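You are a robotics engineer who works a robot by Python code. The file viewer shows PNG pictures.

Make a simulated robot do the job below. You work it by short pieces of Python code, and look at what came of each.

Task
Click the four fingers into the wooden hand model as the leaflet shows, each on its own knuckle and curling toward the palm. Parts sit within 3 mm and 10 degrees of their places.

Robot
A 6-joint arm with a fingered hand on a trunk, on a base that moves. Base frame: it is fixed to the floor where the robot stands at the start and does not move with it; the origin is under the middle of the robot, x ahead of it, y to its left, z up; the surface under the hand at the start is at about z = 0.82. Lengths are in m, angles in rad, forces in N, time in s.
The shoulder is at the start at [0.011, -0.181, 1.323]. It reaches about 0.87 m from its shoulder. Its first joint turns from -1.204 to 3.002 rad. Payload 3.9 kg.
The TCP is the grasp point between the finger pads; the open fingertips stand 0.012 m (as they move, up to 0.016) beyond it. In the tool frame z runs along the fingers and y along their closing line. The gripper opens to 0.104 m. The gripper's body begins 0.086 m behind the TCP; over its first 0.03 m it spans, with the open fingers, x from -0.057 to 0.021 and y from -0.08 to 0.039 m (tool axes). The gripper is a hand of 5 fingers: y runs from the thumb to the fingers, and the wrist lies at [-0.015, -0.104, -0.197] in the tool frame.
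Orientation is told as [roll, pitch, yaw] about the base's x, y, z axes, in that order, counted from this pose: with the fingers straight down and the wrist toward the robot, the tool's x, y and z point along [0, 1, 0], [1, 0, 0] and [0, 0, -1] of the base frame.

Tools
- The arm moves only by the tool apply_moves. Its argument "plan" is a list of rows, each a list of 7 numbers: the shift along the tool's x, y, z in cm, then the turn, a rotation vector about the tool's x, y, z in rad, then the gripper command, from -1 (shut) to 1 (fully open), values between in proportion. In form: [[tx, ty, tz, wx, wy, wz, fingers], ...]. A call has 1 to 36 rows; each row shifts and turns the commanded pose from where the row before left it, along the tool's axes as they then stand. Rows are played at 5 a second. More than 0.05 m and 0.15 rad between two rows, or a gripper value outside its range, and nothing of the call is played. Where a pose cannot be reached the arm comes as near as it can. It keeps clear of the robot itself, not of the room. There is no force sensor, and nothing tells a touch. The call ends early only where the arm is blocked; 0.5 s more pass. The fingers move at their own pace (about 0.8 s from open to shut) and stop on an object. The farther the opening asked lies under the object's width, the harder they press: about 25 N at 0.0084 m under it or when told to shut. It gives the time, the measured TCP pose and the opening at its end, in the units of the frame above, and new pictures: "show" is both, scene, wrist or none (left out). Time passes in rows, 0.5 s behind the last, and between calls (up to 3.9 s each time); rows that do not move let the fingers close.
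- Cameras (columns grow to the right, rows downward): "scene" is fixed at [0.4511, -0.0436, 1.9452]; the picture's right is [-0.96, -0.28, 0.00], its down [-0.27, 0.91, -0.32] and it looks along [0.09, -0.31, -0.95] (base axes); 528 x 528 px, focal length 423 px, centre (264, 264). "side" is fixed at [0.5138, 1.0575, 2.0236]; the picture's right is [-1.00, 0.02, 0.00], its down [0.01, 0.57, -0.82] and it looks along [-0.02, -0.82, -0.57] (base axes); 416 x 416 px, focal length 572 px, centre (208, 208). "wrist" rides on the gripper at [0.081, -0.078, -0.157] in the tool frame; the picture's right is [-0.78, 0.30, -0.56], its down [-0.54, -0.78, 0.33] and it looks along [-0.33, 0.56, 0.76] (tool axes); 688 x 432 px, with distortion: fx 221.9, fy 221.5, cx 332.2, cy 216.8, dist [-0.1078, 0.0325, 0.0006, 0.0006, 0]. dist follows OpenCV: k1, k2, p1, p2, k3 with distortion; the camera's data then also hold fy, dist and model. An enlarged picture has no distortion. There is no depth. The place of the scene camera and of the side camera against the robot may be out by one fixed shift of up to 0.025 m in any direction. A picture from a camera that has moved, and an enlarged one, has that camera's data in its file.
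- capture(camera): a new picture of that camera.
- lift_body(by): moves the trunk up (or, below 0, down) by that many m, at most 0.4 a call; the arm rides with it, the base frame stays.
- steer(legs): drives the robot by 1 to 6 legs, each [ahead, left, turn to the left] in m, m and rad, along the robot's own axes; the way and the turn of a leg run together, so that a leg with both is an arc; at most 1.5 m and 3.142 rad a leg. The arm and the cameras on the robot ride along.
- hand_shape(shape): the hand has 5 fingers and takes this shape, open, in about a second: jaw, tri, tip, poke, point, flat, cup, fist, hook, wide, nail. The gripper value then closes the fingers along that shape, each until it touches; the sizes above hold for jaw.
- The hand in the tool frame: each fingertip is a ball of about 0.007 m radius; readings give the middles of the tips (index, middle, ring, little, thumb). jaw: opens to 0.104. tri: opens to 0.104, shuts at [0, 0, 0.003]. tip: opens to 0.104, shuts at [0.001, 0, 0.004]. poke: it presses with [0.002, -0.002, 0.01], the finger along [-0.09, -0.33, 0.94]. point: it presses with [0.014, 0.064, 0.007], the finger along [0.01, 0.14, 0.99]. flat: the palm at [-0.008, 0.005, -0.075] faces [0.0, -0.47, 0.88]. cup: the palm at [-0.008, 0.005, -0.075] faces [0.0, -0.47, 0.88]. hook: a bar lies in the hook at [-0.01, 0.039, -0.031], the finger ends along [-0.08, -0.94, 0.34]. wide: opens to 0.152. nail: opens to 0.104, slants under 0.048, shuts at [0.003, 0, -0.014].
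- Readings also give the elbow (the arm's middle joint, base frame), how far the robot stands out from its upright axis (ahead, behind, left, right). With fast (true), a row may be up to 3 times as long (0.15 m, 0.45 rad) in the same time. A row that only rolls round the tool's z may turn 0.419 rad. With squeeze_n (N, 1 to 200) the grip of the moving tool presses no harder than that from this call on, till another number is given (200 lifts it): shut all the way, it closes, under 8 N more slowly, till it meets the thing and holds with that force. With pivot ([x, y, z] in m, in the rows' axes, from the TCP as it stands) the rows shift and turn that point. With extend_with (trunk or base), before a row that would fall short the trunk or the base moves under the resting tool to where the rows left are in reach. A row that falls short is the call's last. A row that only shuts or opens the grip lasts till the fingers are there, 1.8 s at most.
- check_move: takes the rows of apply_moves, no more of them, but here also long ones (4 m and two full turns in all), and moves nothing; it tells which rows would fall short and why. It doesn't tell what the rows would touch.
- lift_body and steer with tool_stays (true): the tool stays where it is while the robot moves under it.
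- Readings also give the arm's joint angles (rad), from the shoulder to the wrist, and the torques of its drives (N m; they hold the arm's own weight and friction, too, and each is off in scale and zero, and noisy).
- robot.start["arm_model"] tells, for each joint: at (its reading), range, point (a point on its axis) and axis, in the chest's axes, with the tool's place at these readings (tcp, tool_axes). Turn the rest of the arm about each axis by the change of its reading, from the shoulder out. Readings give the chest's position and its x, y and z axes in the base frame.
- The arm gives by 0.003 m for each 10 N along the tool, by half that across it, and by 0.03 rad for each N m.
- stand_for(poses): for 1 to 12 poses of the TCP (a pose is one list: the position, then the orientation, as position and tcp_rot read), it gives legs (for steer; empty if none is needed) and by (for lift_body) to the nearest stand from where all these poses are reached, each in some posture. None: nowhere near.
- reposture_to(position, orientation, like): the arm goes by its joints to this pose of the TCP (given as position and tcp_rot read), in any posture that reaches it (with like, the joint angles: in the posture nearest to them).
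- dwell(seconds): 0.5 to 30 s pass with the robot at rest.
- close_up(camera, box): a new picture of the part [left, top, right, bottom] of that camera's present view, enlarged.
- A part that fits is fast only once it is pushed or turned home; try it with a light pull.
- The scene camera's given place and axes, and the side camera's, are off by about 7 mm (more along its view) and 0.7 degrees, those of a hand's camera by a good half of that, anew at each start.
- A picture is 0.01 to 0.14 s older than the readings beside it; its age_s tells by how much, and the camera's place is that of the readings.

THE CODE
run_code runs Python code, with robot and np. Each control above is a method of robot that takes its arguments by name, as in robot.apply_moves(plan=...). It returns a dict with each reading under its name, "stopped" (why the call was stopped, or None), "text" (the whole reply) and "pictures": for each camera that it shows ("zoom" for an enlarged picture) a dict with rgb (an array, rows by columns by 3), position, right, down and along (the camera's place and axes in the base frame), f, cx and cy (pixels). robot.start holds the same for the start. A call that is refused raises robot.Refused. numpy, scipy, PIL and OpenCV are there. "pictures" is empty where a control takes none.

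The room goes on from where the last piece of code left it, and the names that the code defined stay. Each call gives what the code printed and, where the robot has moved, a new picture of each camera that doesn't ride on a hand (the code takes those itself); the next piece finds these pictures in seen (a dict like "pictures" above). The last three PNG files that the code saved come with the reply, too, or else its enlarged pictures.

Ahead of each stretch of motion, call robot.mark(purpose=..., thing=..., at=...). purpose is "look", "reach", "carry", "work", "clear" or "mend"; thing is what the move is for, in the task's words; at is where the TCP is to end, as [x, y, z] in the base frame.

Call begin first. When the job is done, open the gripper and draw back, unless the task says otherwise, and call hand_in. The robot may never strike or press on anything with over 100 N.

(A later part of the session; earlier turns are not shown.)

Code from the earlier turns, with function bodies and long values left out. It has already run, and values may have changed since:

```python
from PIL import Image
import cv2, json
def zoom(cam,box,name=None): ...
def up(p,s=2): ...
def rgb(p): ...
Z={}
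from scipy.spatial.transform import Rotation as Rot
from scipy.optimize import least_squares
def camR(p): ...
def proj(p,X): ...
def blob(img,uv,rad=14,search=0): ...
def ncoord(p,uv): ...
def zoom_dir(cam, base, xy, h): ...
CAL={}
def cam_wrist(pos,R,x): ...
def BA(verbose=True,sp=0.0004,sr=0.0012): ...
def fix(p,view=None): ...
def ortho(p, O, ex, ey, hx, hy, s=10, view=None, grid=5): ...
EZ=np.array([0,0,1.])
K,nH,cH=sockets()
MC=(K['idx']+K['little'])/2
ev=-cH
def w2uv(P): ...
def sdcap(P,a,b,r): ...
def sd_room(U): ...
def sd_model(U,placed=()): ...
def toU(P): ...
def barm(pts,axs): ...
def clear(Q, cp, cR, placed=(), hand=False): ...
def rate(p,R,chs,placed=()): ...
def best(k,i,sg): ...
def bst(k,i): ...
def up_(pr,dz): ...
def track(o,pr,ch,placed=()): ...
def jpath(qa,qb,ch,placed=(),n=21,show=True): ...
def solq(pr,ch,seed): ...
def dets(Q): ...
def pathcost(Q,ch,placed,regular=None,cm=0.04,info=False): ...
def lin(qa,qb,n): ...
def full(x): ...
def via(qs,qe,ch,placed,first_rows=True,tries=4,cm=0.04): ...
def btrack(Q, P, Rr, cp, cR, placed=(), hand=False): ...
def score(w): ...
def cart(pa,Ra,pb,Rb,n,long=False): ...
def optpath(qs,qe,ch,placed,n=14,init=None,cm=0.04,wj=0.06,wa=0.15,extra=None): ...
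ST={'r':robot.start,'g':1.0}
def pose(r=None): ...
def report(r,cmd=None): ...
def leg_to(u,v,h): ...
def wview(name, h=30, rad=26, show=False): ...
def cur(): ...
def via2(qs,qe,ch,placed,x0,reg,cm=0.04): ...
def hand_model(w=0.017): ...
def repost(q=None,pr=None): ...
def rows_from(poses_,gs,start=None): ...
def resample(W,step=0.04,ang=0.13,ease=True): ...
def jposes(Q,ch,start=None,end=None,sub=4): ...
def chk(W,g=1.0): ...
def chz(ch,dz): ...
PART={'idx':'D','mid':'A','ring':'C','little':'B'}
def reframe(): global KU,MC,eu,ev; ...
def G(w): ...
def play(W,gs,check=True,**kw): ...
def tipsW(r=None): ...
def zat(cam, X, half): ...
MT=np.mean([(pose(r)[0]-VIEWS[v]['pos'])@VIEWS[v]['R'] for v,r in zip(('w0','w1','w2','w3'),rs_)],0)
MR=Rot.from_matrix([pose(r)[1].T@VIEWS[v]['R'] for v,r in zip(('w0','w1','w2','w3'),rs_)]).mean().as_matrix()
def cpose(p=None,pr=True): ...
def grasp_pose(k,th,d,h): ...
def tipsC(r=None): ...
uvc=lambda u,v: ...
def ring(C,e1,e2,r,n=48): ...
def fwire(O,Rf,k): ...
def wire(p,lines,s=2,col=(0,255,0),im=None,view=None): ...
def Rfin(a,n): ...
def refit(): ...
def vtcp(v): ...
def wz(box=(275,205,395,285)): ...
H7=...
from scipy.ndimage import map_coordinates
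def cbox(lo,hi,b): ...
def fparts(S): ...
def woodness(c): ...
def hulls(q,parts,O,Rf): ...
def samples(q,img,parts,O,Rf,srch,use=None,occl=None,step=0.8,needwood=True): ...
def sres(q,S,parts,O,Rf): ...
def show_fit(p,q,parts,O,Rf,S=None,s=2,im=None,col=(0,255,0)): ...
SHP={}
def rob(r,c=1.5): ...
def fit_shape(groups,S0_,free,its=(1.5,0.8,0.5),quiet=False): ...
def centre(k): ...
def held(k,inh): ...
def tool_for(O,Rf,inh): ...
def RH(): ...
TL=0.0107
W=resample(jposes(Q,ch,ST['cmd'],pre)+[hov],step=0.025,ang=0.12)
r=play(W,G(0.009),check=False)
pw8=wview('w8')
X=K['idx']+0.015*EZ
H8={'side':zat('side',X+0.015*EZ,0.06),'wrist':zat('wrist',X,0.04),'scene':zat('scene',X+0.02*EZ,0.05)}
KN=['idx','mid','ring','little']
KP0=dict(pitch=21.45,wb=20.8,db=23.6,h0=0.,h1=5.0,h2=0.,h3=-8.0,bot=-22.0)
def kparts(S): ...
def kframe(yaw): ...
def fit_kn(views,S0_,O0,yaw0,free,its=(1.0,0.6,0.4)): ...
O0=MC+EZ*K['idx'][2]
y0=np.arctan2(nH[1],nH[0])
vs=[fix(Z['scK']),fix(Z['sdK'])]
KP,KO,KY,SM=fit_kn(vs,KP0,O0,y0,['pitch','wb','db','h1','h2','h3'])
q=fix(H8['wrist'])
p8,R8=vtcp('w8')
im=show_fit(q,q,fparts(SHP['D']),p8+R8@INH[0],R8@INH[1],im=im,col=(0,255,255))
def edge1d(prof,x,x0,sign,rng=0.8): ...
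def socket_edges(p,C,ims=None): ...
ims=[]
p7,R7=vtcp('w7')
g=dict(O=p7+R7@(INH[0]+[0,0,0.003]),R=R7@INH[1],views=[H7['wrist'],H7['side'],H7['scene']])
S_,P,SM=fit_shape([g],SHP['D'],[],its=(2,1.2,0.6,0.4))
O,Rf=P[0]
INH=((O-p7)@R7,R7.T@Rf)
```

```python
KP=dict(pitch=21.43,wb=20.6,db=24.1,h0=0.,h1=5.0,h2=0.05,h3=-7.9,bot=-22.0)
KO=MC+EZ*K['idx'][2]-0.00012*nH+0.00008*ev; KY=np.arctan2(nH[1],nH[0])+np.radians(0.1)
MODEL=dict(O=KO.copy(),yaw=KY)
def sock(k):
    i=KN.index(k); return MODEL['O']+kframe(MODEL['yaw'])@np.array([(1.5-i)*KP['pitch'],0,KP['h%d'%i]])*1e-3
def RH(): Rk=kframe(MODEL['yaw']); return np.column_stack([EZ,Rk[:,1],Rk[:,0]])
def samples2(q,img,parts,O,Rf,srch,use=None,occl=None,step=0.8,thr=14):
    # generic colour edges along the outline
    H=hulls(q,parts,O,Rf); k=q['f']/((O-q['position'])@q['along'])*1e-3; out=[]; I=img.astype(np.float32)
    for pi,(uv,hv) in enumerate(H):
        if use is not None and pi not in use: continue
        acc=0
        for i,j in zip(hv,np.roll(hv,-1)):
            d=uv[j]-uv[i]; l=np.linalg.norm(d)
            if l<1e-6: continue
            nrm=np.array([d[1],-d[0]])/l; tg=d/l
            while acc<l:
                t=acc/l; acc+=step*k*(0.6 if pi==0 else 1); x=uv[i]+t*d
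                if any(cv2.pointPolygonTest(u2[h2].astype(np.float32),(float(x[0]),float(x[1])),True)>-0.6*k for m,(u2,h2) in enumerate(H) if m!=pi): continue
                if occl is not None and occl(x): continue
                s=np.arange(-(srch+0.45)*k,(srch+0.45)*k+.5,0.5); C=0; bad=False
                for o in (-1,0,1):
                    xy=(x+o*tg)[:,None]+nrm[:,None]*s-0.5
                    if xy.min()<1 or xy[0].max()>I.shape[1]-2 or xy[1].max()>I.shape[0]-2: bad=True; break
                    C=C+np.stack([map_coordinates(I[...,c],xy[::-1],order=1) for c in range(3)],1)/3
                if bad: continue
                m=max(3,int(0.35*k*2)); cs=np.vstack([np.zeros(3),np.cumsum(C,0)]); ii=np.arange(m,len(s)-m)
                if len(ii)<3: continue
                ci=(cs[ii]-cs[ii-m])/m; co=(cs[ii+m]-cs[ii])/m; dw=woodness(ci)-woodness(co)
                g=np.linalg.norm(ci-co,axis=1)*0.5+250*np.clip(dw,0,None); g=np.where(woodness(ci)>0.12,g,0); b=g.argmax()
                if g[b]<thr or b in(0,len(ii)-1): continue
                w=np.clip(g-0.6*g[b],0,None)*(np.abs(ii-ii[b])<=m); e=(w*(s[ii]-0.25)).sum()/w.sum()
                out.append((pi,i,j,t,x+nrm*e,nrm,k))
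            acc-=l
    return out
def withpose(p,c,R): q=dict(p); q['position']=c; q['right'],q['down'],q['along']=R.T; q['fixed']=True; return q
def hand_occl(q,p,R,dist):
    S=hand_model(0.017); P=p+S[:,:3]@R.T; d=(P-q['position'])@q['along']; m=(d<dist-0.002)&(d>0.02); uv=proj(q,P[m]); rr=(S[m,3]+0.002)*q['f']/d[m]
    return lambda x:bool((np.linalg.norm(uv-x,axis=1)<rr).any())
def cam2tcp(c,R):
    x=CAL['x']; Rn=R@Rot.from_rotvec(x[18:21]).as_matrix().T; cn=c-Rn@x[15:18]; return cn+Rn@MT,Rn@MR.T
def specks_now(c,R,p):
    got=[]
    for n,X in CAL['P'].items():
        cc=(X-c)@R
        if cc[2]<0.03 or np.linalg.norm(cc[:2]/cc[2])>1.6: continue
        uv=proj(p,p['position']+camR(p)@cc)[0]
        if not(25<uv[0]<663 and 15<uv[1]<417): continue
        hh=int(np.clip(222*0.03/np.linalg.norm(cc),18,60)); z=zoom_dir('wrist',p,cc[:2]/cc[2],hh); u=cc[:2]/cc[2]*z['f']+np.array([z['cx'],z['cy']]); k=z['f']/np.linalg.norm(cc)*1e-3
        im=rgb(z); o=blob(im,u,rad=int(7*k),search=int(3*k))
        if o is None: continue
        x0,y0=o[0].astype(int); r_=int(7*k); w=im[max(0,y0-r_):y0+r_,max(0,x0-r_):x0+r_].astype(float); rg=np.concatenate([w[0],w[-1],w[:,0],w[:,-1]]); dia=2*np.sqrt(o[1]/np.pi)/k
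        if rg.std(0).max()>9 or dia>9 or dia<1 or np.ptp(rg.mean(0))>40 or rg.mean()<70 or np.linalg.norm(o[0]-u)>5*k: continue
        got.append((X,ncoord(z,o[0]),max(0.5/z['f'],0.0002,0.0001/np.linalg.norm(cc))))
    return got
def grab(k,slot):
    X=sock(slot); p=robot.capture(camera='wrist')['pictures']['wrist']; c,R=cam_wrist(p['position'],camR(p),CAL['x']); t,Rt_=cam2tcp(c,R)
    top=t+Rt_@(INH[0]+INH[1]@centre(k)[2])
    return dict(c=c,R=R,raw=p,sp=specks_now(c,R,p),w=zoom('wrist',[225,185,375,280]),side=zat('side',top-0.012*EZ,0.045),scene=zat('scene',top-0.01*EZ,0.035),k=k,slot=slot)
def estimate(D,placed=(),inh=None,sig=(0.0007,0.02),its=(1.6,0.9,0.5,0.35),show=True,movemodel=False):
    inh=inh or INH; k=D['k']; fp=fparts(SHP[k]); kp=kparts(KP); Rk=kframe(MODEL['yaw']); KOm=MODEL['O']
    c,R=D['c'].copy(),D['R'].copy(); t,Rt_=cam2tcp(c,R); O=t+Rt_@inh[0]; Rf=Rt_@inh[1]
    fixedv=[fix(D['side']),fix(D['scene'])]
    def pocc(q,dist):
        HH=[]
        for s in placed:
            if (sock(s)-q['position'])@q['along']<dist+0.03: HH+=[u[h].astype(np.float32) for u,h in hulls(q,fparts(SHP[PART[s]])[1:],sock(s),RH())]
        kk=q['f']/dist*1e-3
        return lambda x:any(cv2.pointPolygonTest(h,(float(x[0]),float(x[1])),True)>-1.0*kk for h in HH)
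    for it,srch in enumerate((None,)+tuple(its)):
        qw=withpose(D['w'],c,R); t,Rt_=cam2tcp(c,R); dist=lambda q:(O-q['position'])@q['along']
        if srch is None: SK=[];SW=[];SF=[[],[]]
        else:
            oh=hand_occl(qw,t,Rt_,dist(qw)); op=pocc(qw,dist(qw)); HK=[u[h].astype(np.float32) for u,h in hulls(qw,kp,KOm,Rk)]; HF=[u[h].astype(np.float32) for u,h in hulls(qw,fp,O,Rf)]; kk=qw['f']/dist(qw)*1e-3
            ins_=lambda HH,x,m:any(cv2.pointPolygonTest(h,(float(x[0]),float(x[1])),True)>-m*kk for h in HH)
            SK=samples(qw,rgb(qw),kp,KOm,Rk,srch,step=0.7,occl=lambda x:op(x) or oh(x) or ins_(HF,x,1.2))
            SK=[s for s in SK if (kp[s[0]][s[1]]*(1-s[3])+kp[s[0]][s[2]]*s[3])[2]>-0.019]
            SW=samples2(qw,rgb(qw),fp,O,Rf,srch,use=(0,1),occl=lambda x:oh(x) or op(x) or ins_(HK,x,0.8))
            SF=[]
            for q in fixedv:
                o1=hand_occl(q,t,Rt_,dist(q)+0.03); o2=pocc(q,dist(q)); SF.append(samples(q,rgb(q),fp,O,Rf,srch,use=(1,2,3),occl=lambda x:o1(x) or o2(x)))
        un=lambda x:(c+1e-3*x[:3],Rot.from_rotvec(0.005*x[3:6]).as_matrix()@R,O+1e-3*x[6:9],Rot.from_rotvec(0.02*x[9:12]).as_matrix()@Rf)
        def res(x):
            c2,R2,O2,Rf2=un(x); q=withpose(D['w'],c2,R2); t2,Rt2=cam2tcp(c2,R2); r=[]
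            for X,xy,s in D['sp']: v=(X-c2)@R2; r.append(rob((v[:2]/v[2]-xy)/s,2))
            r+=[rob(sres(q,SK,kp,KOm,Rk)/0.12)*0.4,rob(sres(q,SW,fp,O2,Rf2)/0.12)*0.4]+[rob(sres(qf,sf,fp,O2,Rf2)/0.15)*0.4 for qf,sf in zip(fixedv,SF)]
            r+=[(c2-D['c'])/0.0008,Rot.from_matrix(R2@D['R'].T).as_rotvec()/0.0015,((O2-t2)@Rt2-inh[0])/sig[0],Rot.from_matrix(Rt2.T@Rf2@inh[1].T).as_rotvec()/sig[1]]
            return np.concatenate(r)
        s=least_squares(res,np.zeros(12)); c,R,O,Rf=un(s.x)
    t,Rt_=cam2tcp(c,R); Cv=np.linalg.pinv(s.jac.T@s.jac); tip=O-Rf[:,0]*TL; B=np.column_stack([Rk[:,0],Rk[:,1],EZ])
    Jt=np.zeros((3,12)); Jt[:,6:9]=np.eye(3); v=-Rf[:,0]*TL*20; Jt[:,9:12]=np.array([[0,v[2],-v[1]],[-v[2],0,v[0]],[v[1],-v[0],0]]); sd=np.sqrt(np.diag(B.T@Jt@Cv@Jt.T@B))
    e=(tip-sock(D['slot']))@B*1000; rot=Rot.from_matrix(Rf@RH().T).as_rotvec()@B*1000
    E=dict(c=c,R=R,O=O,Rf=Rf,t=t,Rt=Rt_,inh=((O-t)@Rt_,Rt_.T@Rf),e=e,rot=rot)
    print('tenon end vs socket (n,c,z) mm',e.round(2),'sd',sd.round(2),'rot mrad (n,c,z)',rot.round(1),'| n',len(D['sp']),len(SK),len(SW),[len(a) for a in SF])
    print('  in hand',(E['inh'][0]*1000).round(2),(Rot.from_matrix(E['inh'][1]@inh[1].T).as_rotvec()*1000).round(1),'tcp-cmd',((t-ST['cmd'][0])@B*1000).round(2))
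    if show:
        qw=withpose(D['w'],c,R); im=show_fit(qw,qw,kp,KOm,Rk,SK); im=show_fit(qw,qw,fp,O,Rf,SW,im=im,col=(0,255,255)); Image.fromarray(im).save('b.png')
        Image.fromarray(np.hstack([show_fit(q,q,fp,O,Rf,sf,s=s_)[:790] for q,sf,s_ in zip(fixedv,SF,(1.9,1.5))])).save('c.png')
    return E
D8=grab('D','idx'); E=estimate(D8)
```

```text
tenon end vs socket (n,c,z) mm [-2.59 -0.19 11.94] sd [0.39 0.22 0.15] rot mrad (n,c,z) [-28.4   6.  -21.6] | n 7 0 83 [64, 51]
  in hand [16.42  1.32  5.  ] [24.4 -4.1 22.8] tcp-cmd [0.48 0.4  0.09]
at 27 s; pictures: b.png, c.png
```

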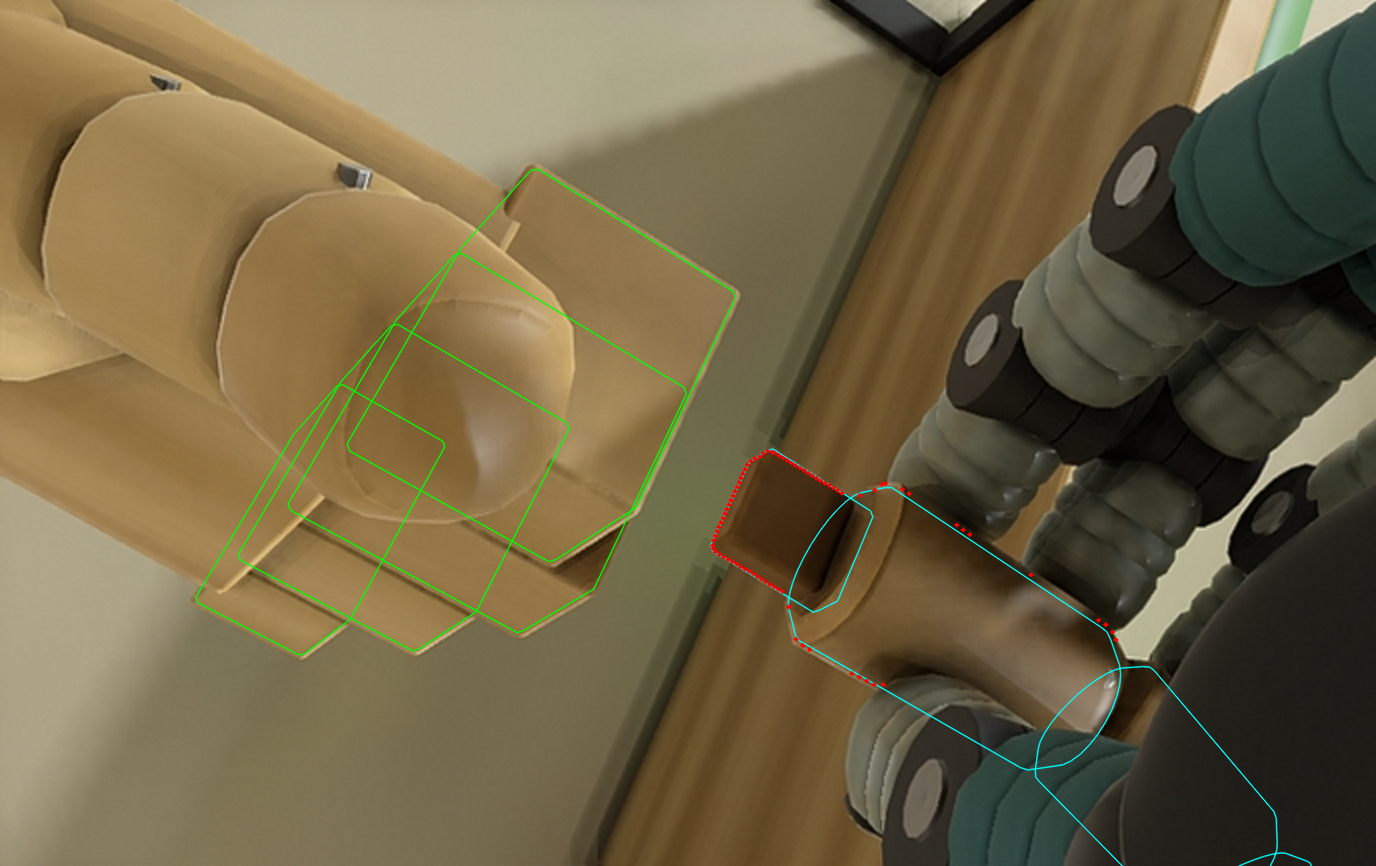

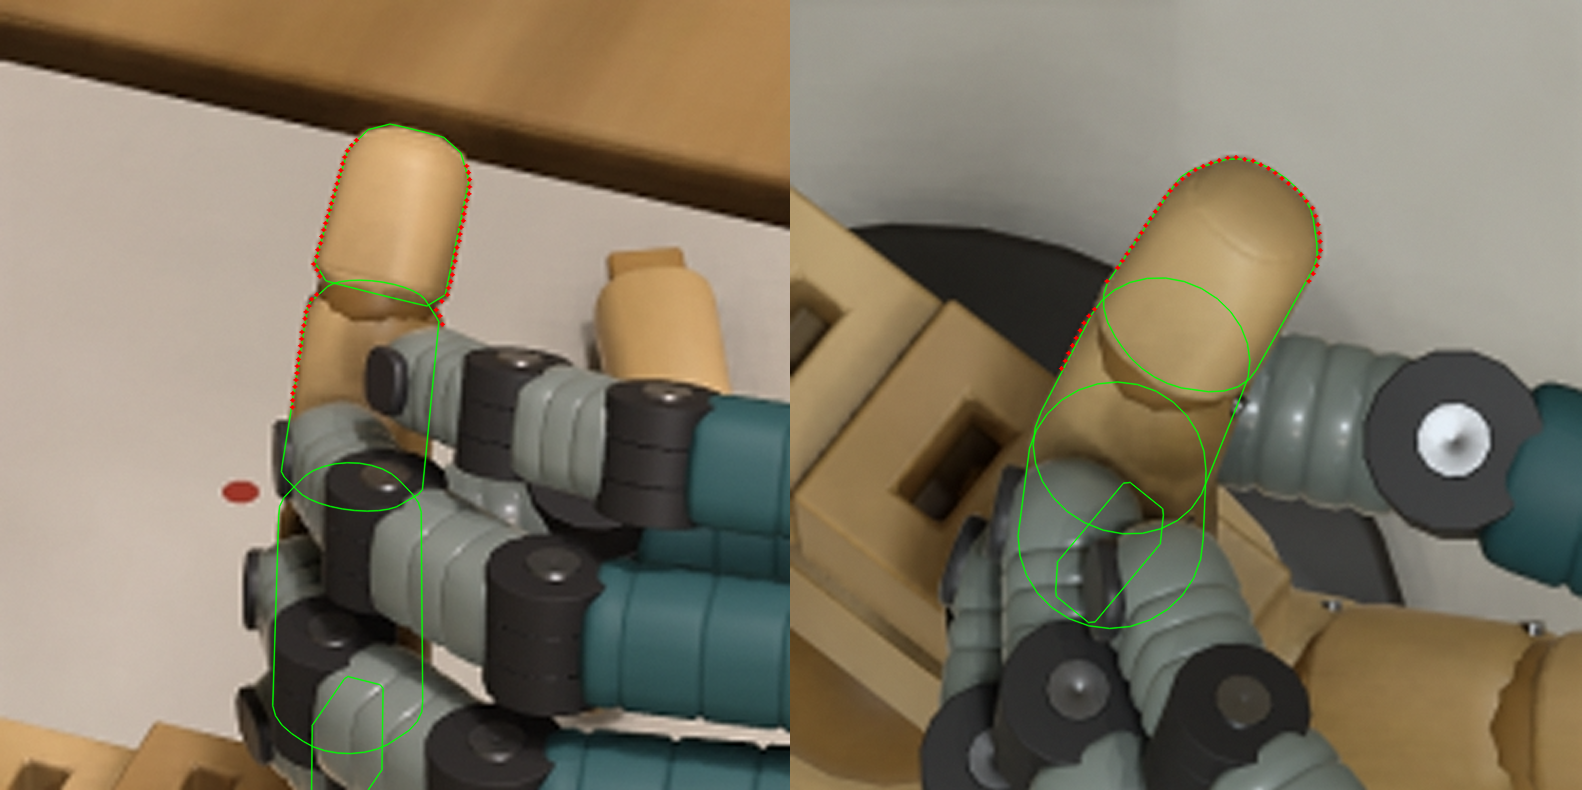

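```python
def tablelike(q,S):
    I=rgb(q).astype(float); out=[]
    for s in S:
        x=s[4]+s[5]*0.5*s[6]; 
        if not(1<x[0]<I.shape[1]-2 and 1<x[1]<I.shape[0]-2): continue
        c=I[int(x[1])-1:int(x[1])+2,int(x[0])-1:int(x[0])+2].mean((0,1))
        if c.mean()>95 and c[0]-c[1]>4: out.append(s)
    return out
def estimate(D,placed=(),inh=None,sig=(0.0007,0.02),its=(1.6,0.9,0.5,0.4),show=True,start=None):
    inh=inh or INH; k=D['k']; fp=fparts(SHP[k]); kp=kparts(KP); Rk=kframe(MODEL['yaw']); KOm=MODEL['O']
    c,R=D['c'].copy(),D['R'].copy(); t,Rt_=cam2tcp(c,R); O=t+Rt_@inh[0]; Rf=Rt_@inh[1]; dil=np.zeros(5)
    fixedv=[fix(D['side']),fix(D['scene'])]
    def pocc(q,dist,marg=0.03):
        HH=[]
        for s in placed:
            if (sock(s)-q['position'])@q['along']<dist+marg: HH+=[u[h].astype(np.float32) for u,h in hulls(q,fparts(SHP[PART[s]])[1:],sock(s),RH())]
        kk=q['f']/dist*1e-3
        return lambda x:any(cv2.pointPolygonTest(h,(float(x[0]),float(x[1])),True)>-1.0*kk for h in HH)
    for it,srch in enumerate((None,)+tuple(its)):
        qw=withpose(D['w'],c,R); t,Rt_=cam2tcp(c,R); dist=lambda q:(O-q['position'])@q['along']
        if srch is None: SK=[];SW=[];SF=[[],[]]
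        else:
            oh=hand_occl(qw,t,Rt_,dist(qw)); op=pocc(qw,dist(qw)); HK=[u[h].astype(np.float32) for u,h in hulls(qw,kp,KOm,Rk)]; HF=[u[h].astype(np.float32) for u,h in hulls(qw,fp,O,Rf)]; kk=qw['f']/dist(qw)*1e-3
            ins_=lambda HH,x,m:any(cv2.pointPolygonTest(h,(float(x[0]),float(x[1])),True)>-m*kk for h in HH)
            SK=samples2(qw,rgb(qw),kp,KOm,Rk,srch+0.2,step=0.9,occl=lambda x:op(x) or oh(x) or ins_(HF,x,1.2))
            SK=[s for s in SK if (kp[s[0]][s[1]]*(1-s[3])+kp[s[0]][s[2]]*s[3])[2]>-0.019]
            SW=samples2(qw,rgb(qw),fp,O,Rf,srch+0.15,use=(0,1),occl=lambda x:oh(x) or op(x) or ins_(HK,x,0.8),thr=10)
            q=fixedv[0]; o2=pocc(q,dist(q)); SF=[tablelike(q,samples(q,rgb(q),fp,O,Rf,srch+0.3,use=(1,2,3),occl=o2,step=0.5))]
            q=fixedv[1]; o1=hand_occl(q,t,Rt_,dist(q)+0.0); o2=pocc(q,dist(q)); SF.append(samples(q,rgb(q),fp,O,Rf,srch,use=(2,3),occl=lambda x:o1(x) or o2(x)))
        un=lambda x:(c+1e-3*x[:3],Rot.from_rotvec(0.005*x[3:6]).as_matrix()@R,O+1e-3*x[6:9],Rot.from_rotvec(0.02*x[9:12]).as_matrix()@Rf)
        isT=np.array([s[0]==0 for s in SW],bool); wF=[np.array([2.0 if s[0]==1 else 1 for s in sf]) for sf in SF]
        def res(x):
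            c2,R2,O2,Rf2=un(x); q=withpose(D['w'],c2,R2); t2,Rt2=cam2tcp(c2,R2); r=[]; d=x[12:17]
            for X,xy,s in D['sp']: v=(X-c2)@R2; r.append(rob((v[:2]/v[2]-xy)/s,2))
            r+=[rob((sres(q,SK,kp,KOm,Rk)+d[0])/0.12)*0.4,rob((sres(q,SW,fp,O2,Rf2)+np.where(isT,d[1],d[2]))/0.12)*0.4]+[rob((sres(qf,sf,fp,O2,Rf2)+dd)/0.18)*0.35*w for qf,sf,dd,w in zip(fixedv,SF,d[3:],wF)]
            r+=[(c2-D['c'])/0.0008,Rot.from_matrix(R2@D['R'].T).as_rotvec()/0.0015,((O2-t2)@Rt2-inh[0])/sig[0],Rot.from_matrix(Rt2.T@Rf2@inh[1].T).as_rotvec()/sig[1],(d-[0.1,0,0.2,0,0])/0.12]
            return np.concatenate(r)
        s=least_squares(res,np.r_[np.zeros(12),dil]); c,R,O,Rf=un(s.x); dil=s.x[12:]
    t,Rt_=cam2tcp(c,R); Cv=np.linalg.pinv(s.jac.T@s.jac)[:12,:12]; tip=O-Rf[:,0]*TL; B=np.column_stack([Rk[:,0],Rk[:,1],EZ])
    Jt=np.zeros((3,12)); Jt[:,6:9]=np.eye(3); v=-Rf[:,0]*TL*20; Jt[:,9:12]=np.array([[0,v[2],-v[1]],[-v[2],0,v[0]],[v[1],-v[0],0]]); sd=np.sqrt(np.diag(B.T@Jt@Cv@Jt.T@B))
    e=(tip-sock(D['slot']))@B*1000; rot=Rot.from_matrix(Rf@RH().T).as_rotvec()@B*1000
    E=dict(c=c,R=R,O=O,Rf=Rf,t=t,Rt=Rt_,inh=((O-t)@Rt_,Rt_.T@Rf),e=e,rot=rot)
    print('tenon end vs socket (n,c,z) mm',e.round(2),'sd',sd.round(2),'rot mrad (n,c,z)',rot.round(1),'sd',(np.sqrt(np.diag(B.T@Cv[9:,9:]@B))*20).round(1),'| n',len(D['sp']),len(SK),len(SW),[len(a) for a in SF],dil.round(2))
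    print('  in hand',(E['inh'][0]*1000).round(2),(Rot.from_matrix(E['inh'][1]@inh[1].T).as_rotvec()*1000).round(1),'tcp-cmd',((t-ST['cmd'][0])@B*1000).round(2))
    if show:
        qw=withpose(D['w'],c,R); im=show_fit(qw,qw,kp,KOm,Rk,SK); im=show_fit(qw,qw,fp,O,Rf,SW,im=im,col=(0,255,255)); Image.fromarray(im).save('b.png')
        Image.fromarray(np.hstack([show_fit(q,q,fp,O,Rf,sf,s=s_)[:790] for q,sf,s_ in zip(fixedv,SF,(1.9,1.5))])).save('c.png')
    return E
E=estimate(D8)
```

```text
tenon end vs socket (n,c,z) mm [-2.04  0.13 11.67] sd [0.3  0.15 0.12] rot mrad (n,c,z) [-20.8   1.7  -9.5] sd [ 3.   6.5 14.4] | n 7 118 113 [114, 51] [ 0.38 -0.11  0.35  0.17  0.14]
  in hand [16.7   1.09  4.43] [12.7 -0.1 14.8] tcp-cmd [0.41 0.42 0.09]
at 27 s; pictures: b.png, c.png
```

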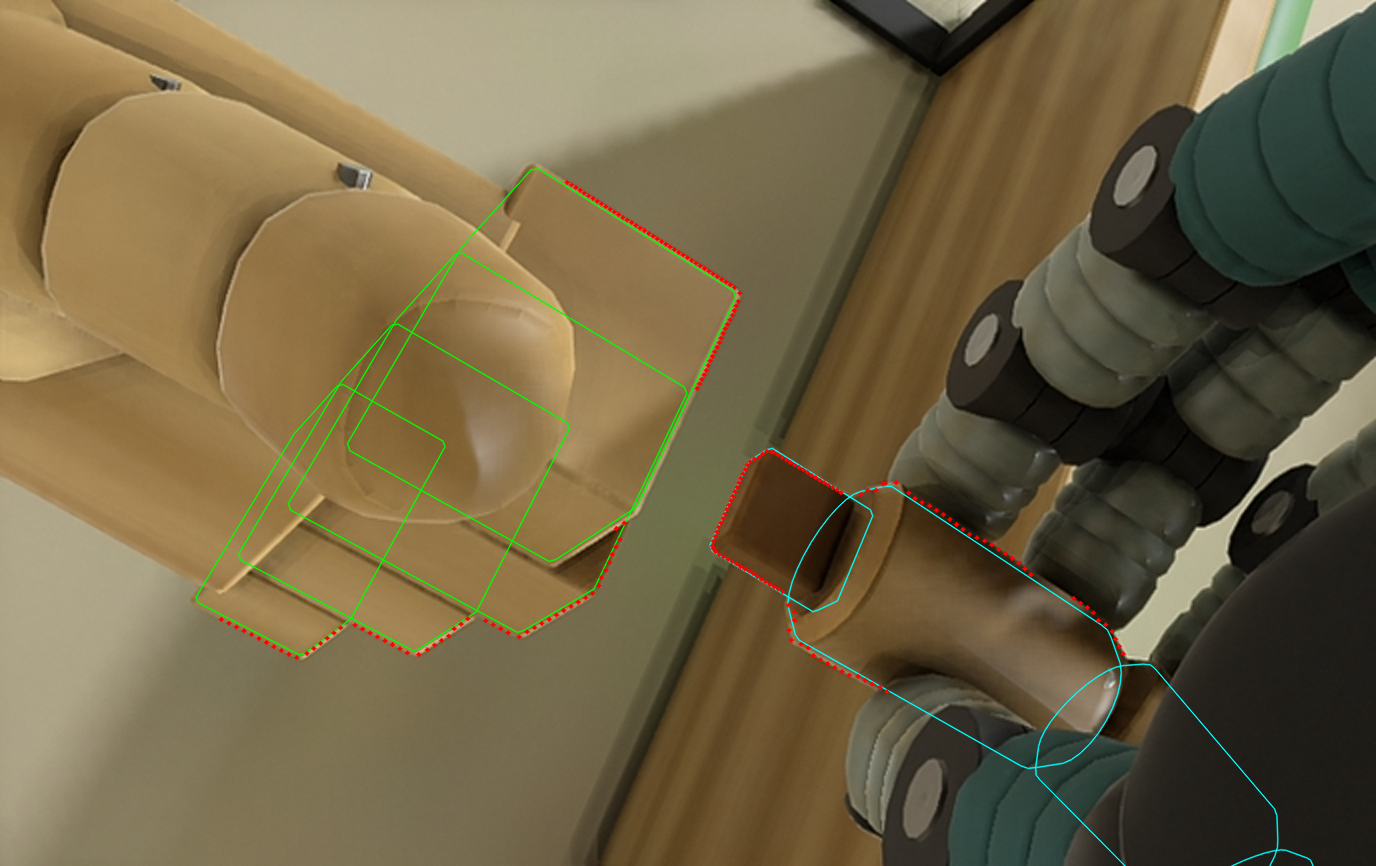

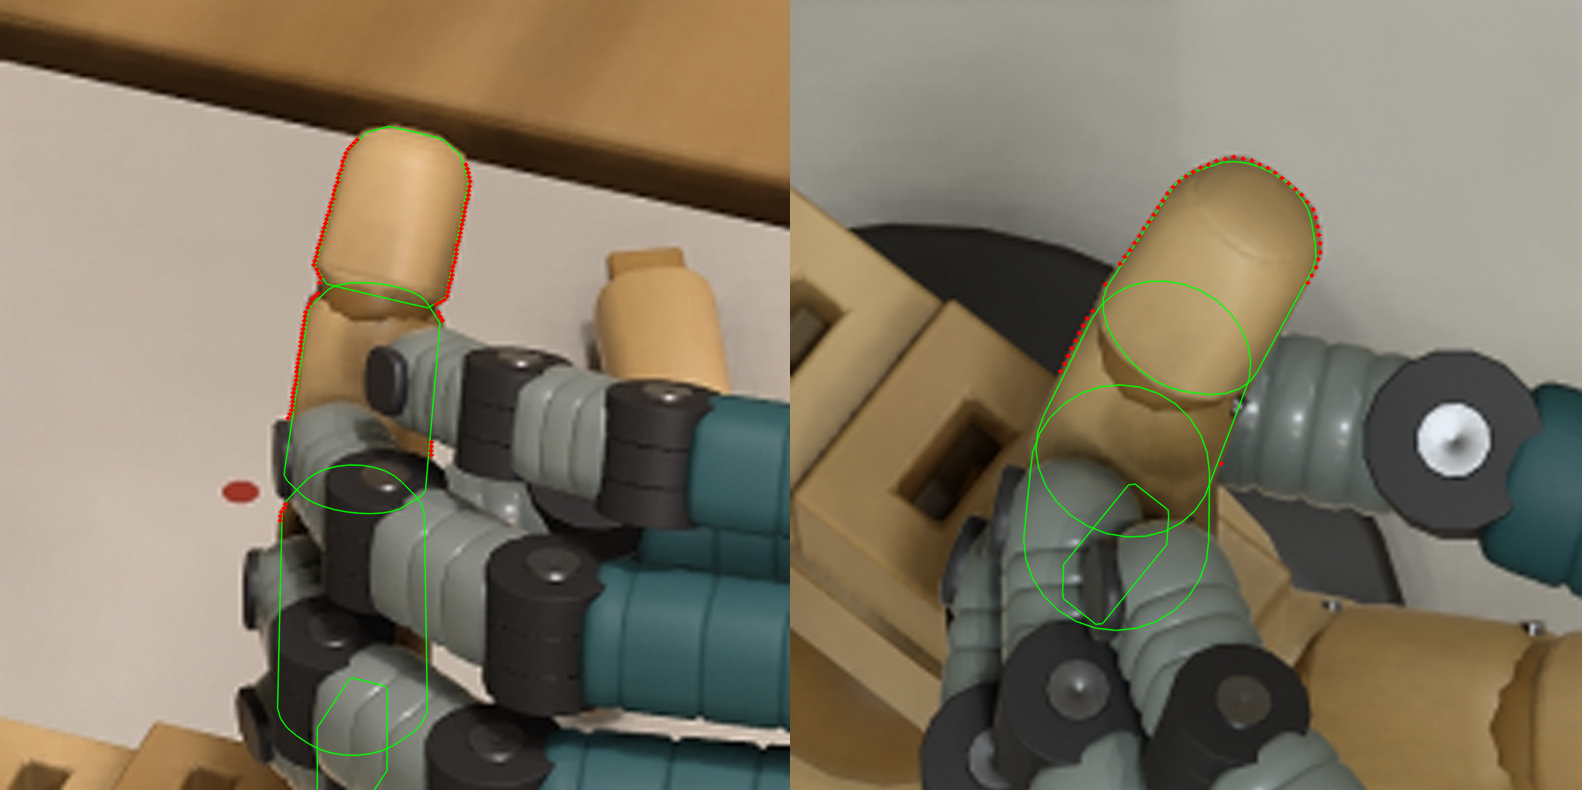

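```python
def sliver(E,k,hs=(0.008,0.03)):
    X=E['O']+E['Rf'][:,0]*0.02; ims=[]
    for c,s in (('side',1.9),('scene',1.5)):
        p=zat(c,X,0.02); q=fix(p); im=cv2.convertScaleAbs(up(p,s),alpha=1.4); ims.append(show_fit(q,q,fparts(SHP[k]),E['O'],E['Rf'],s=s,im=im)[:790]); print(c,'px/mm',s*q['f']/((X-q['position'])@q['along'])*1e-3)
    Image.fromarray(np.hstack(ims)).save('a.png')
sliver(E,'D')
```

```text
side px/mm 10.659860117191618
scene px/mm 10.80661134080111
at 27 s; pictures: a.png
```

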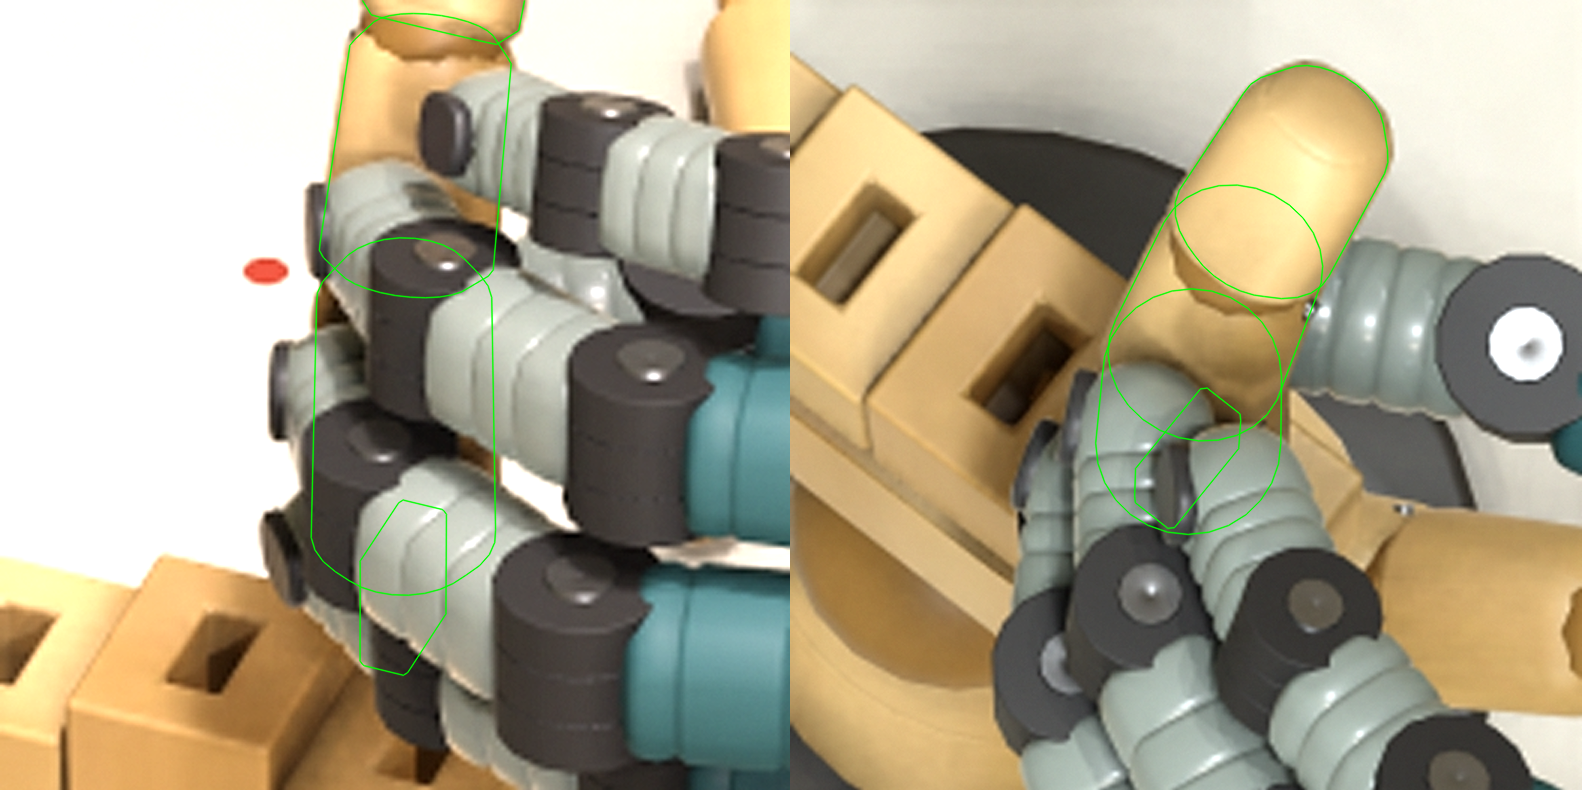

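```python
def Bm(): Rk=kframe(MODEL['yaw']); return np.column_stack([Rk[:,0],Rk[:,1],EZ])
def corrected(E,h,e=None,rot=None,base=None):
    # commanded pose that puts the tenon's end h mm over the socket, upright
    e=np.array(E['e'] if e is None else e,float); rot=np.array(E['rot'] if rot is None else rot,float); B=Bm(); c0=base or ST['cmd']
    tip=E['O']-E['Rf'][:,0]*TL; dR=Rot.from_rotvec(-B@rot*1e-3).as_matrix(); d=B@(np.array([0,0,h])-e)*1e-3
    return c0[0]+(dR-np.eye(3))@(E['t']-tip)+d,dR@c0[1]
for S in SHP.values():
    if not S.get('infl'):
        for k in ('Ra','Rb','r0'): S[k]+=0.25
        for k in ('Rc','Rd','Re','Rf'): S[k]+=0.12
        S['infl']=1
_est=estimate
E=estimate(D8,show=False)
tg=corrected(E,1.5,e=(-1.65,0.3,11.55),rot=(-19,-4,-9))
robot.mark(purpose='carry',thing='index finger',at=[float(x) for x in tg[0]-0.0122*EZ])
r=play([up_(tg,0.006),up_(tg,0.002),tg],G(0.009)); print(r['joint torques'])
INH=(E['inh'][0]*0.5+0.5*np.array([0.0168,0.0009,0.004]),E['inh'][1])
D9=grab('D','idx'); E=estimate(D9); sliver(E,'D')
```

```text
tenon end vs socket (n,c,z) mm [-1.91  0.21 11.63] sd [0.3  0.15 0.12] rot mrad (n,c,z) [-20.4  -0.5 -11.3] sd [ 3.1  6.5 14.3] | n 7 118 116 [115, 50] [ 0.39 -0.12  0.24  0.08  0.08]
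  in hand [16.74  1.02  4.34] [14.6  2.2 14.4] tcp-cmd [0.43 0.42 0.09]
t 28.5 stopped None pos [ 0.4949 -0.245   1.0189] uv [-0.0362  0.0002  1.0189] w 0.0166 q [ 0.066  0.77   1.096 -0.637  1.025 -0.3  ]
  err mm [-0.7   0.71 -0.54] mrad [5.  0.9 2. ]
[8.87, 12.39, 0.72, 6.39, 1.18, 0.44, 0.12]
tenon end vs socket (n,c,z) mm [ 0.4  -1.41  0.57] sd [0.24 0.13 0.15] rot mrad (n,c,z) [ -1.5   2.7 -13.3] sd [ 3.1  5.3 14. ] | n 6 110 81 [148, 35] [ 0.39 -0.11  0.22  0.06  0.1 ]
  in hand [16.96  1.02  4.29] [10.2 -0.2 -1.4] tcp-cmd [ 1.   -0.87 -0.71]
side px/mm 10.633453805553357
scene px/mm 10.698639771572344
at 29 s; pictures: scene, side, b.png, c.png, a.png
```

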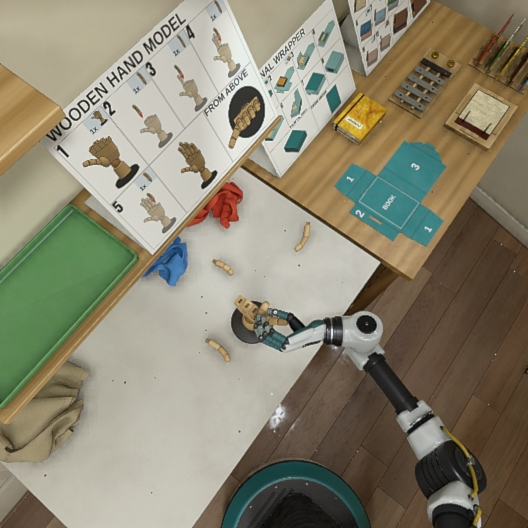

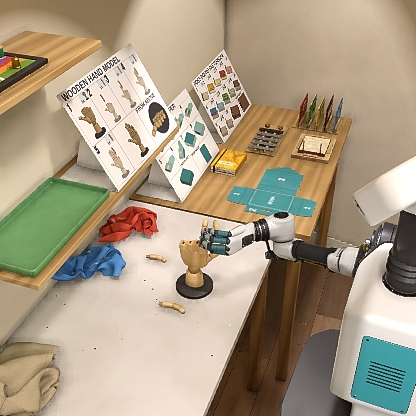

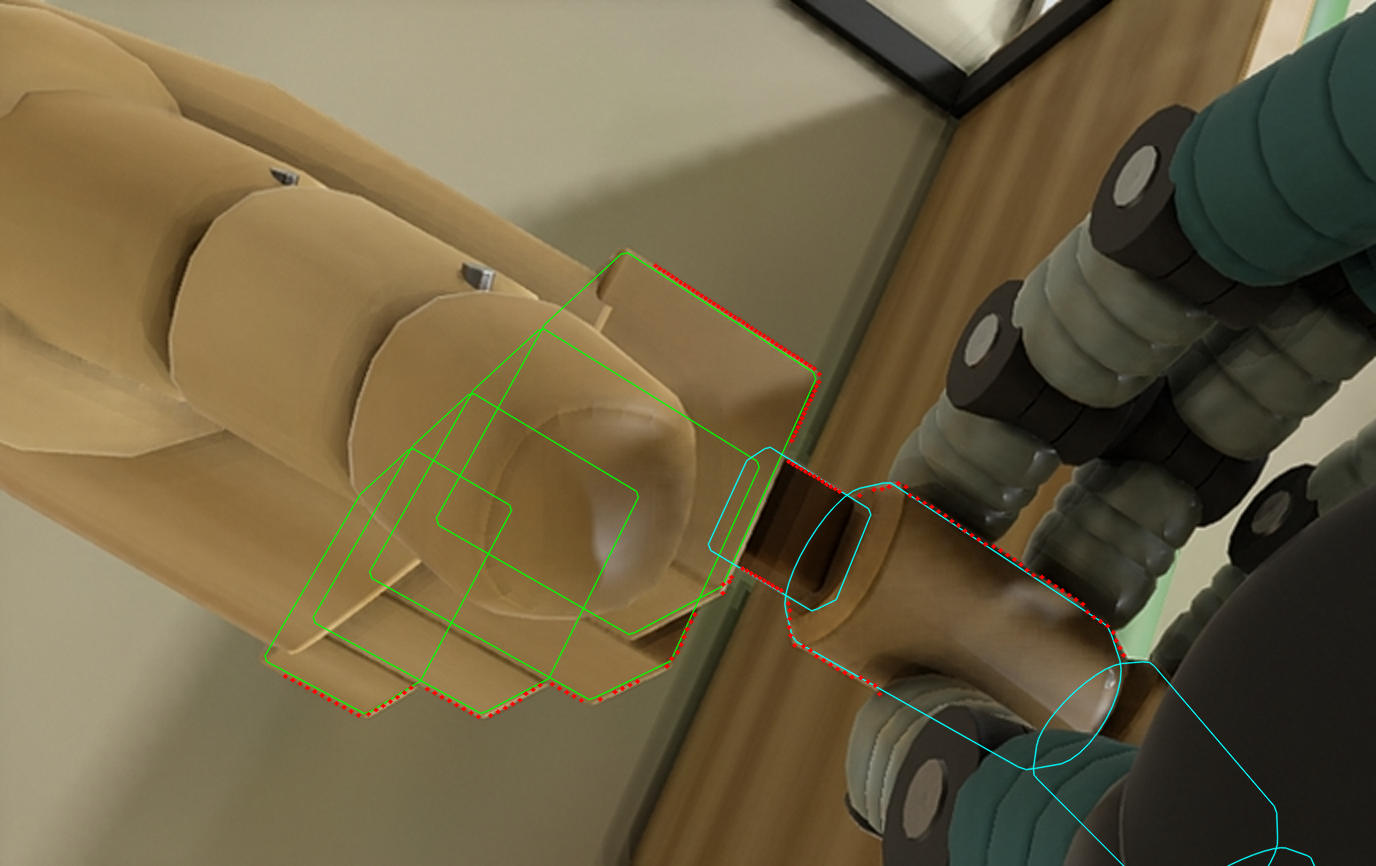

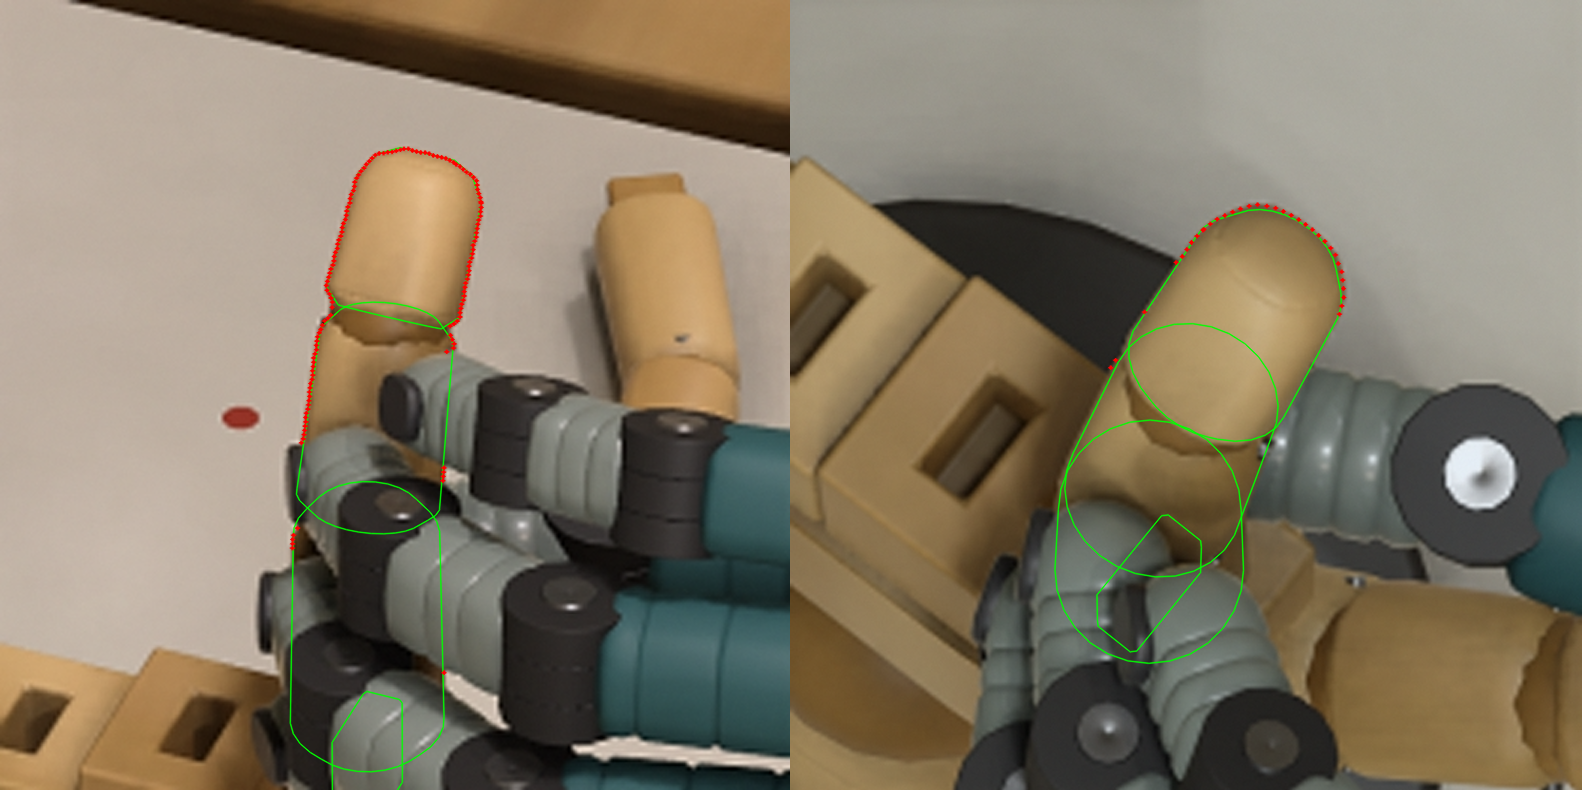

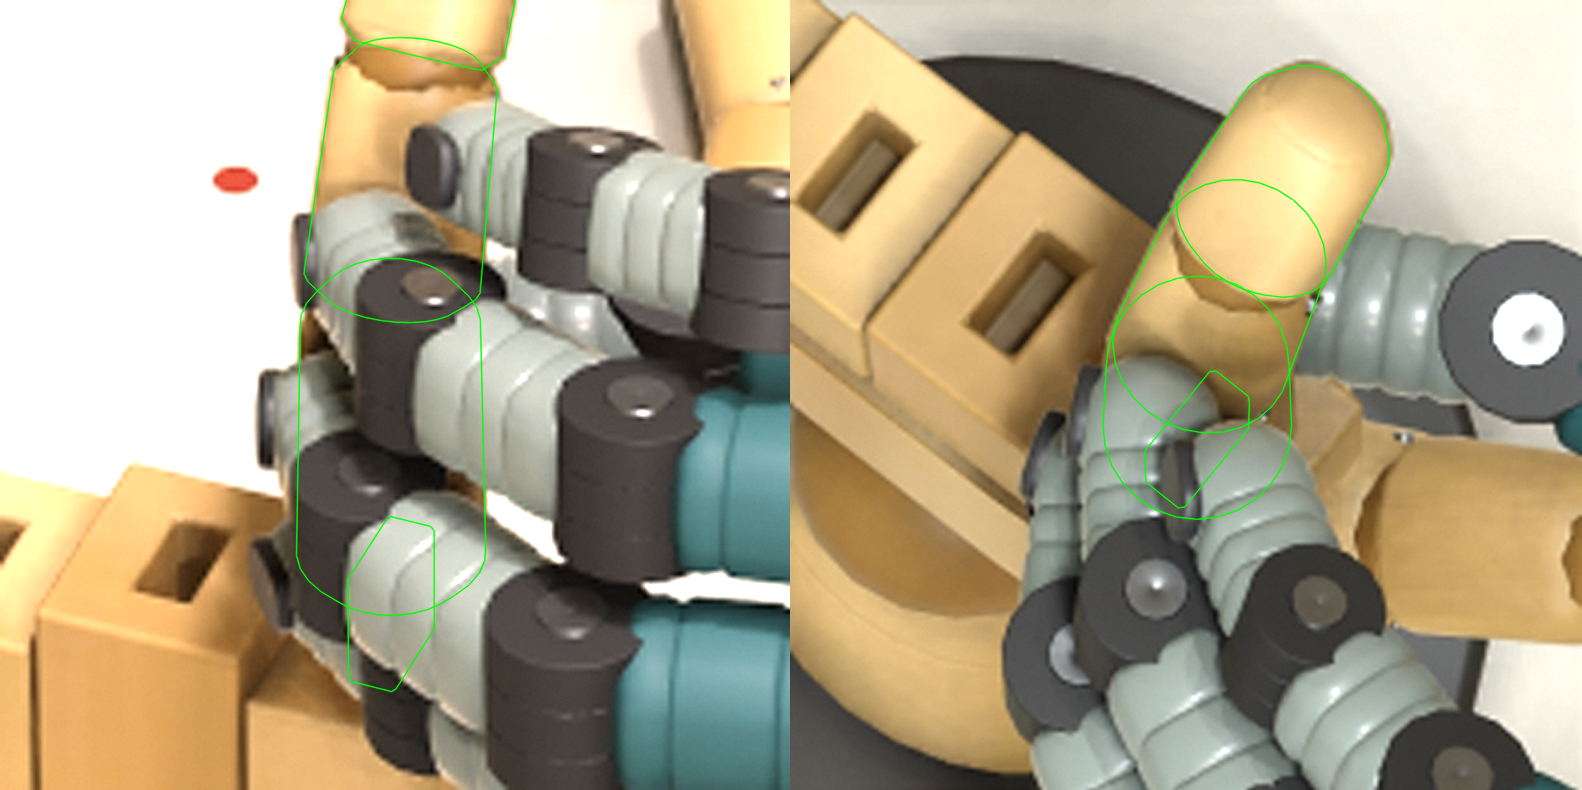

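```python
INH=E['inh']; HIST=[(ST['cmd'],E)]
tg=corrected(E,0.9,rot=(0,0,-5))
r=play([tg,tg],G(0.009)); print(r['joint torques'])
D10=grab('D','idx'); E=estimate(D10,sig=(0.0003,0.008),its=(1.0,0.5,0.4)); HIST.append((ST['cmd'],E))
```

```text
t 29.4 stopped None pos [ 0.4946 -0.2467  1.0193] uv [-0.0358 -0.0015  1.0193] w 0.0146 q [ 0.075  0.771  1.086 -0.641  1.031 -0.298]
  err mm [-0.84  0.48 -0.47] mrad [ 5.   0.9 -3. ]
[9.88, 11.92, 0.5, 5.97, 1.08, 0.46, 0.13]
tenon end vs socket (n,c,z) mm [-0.44  0.84  1.06] sd [0.22 0.12 0.13] rot mrad (n,c,z) [ -4.1   2.2 -12.4] sd [2.8 3.8 7.2] | n 6 115 79 [146, 45] [ 0.4  -0.1   0.22  0.04  0.13]
  in hand [17.07  0.71  4.34] [-0.8  0.8  3.2] tcp-cmd [ 0.61 -0.35 -0.44]
at 29 s; pictures: scene, side, b.png, c.png
```

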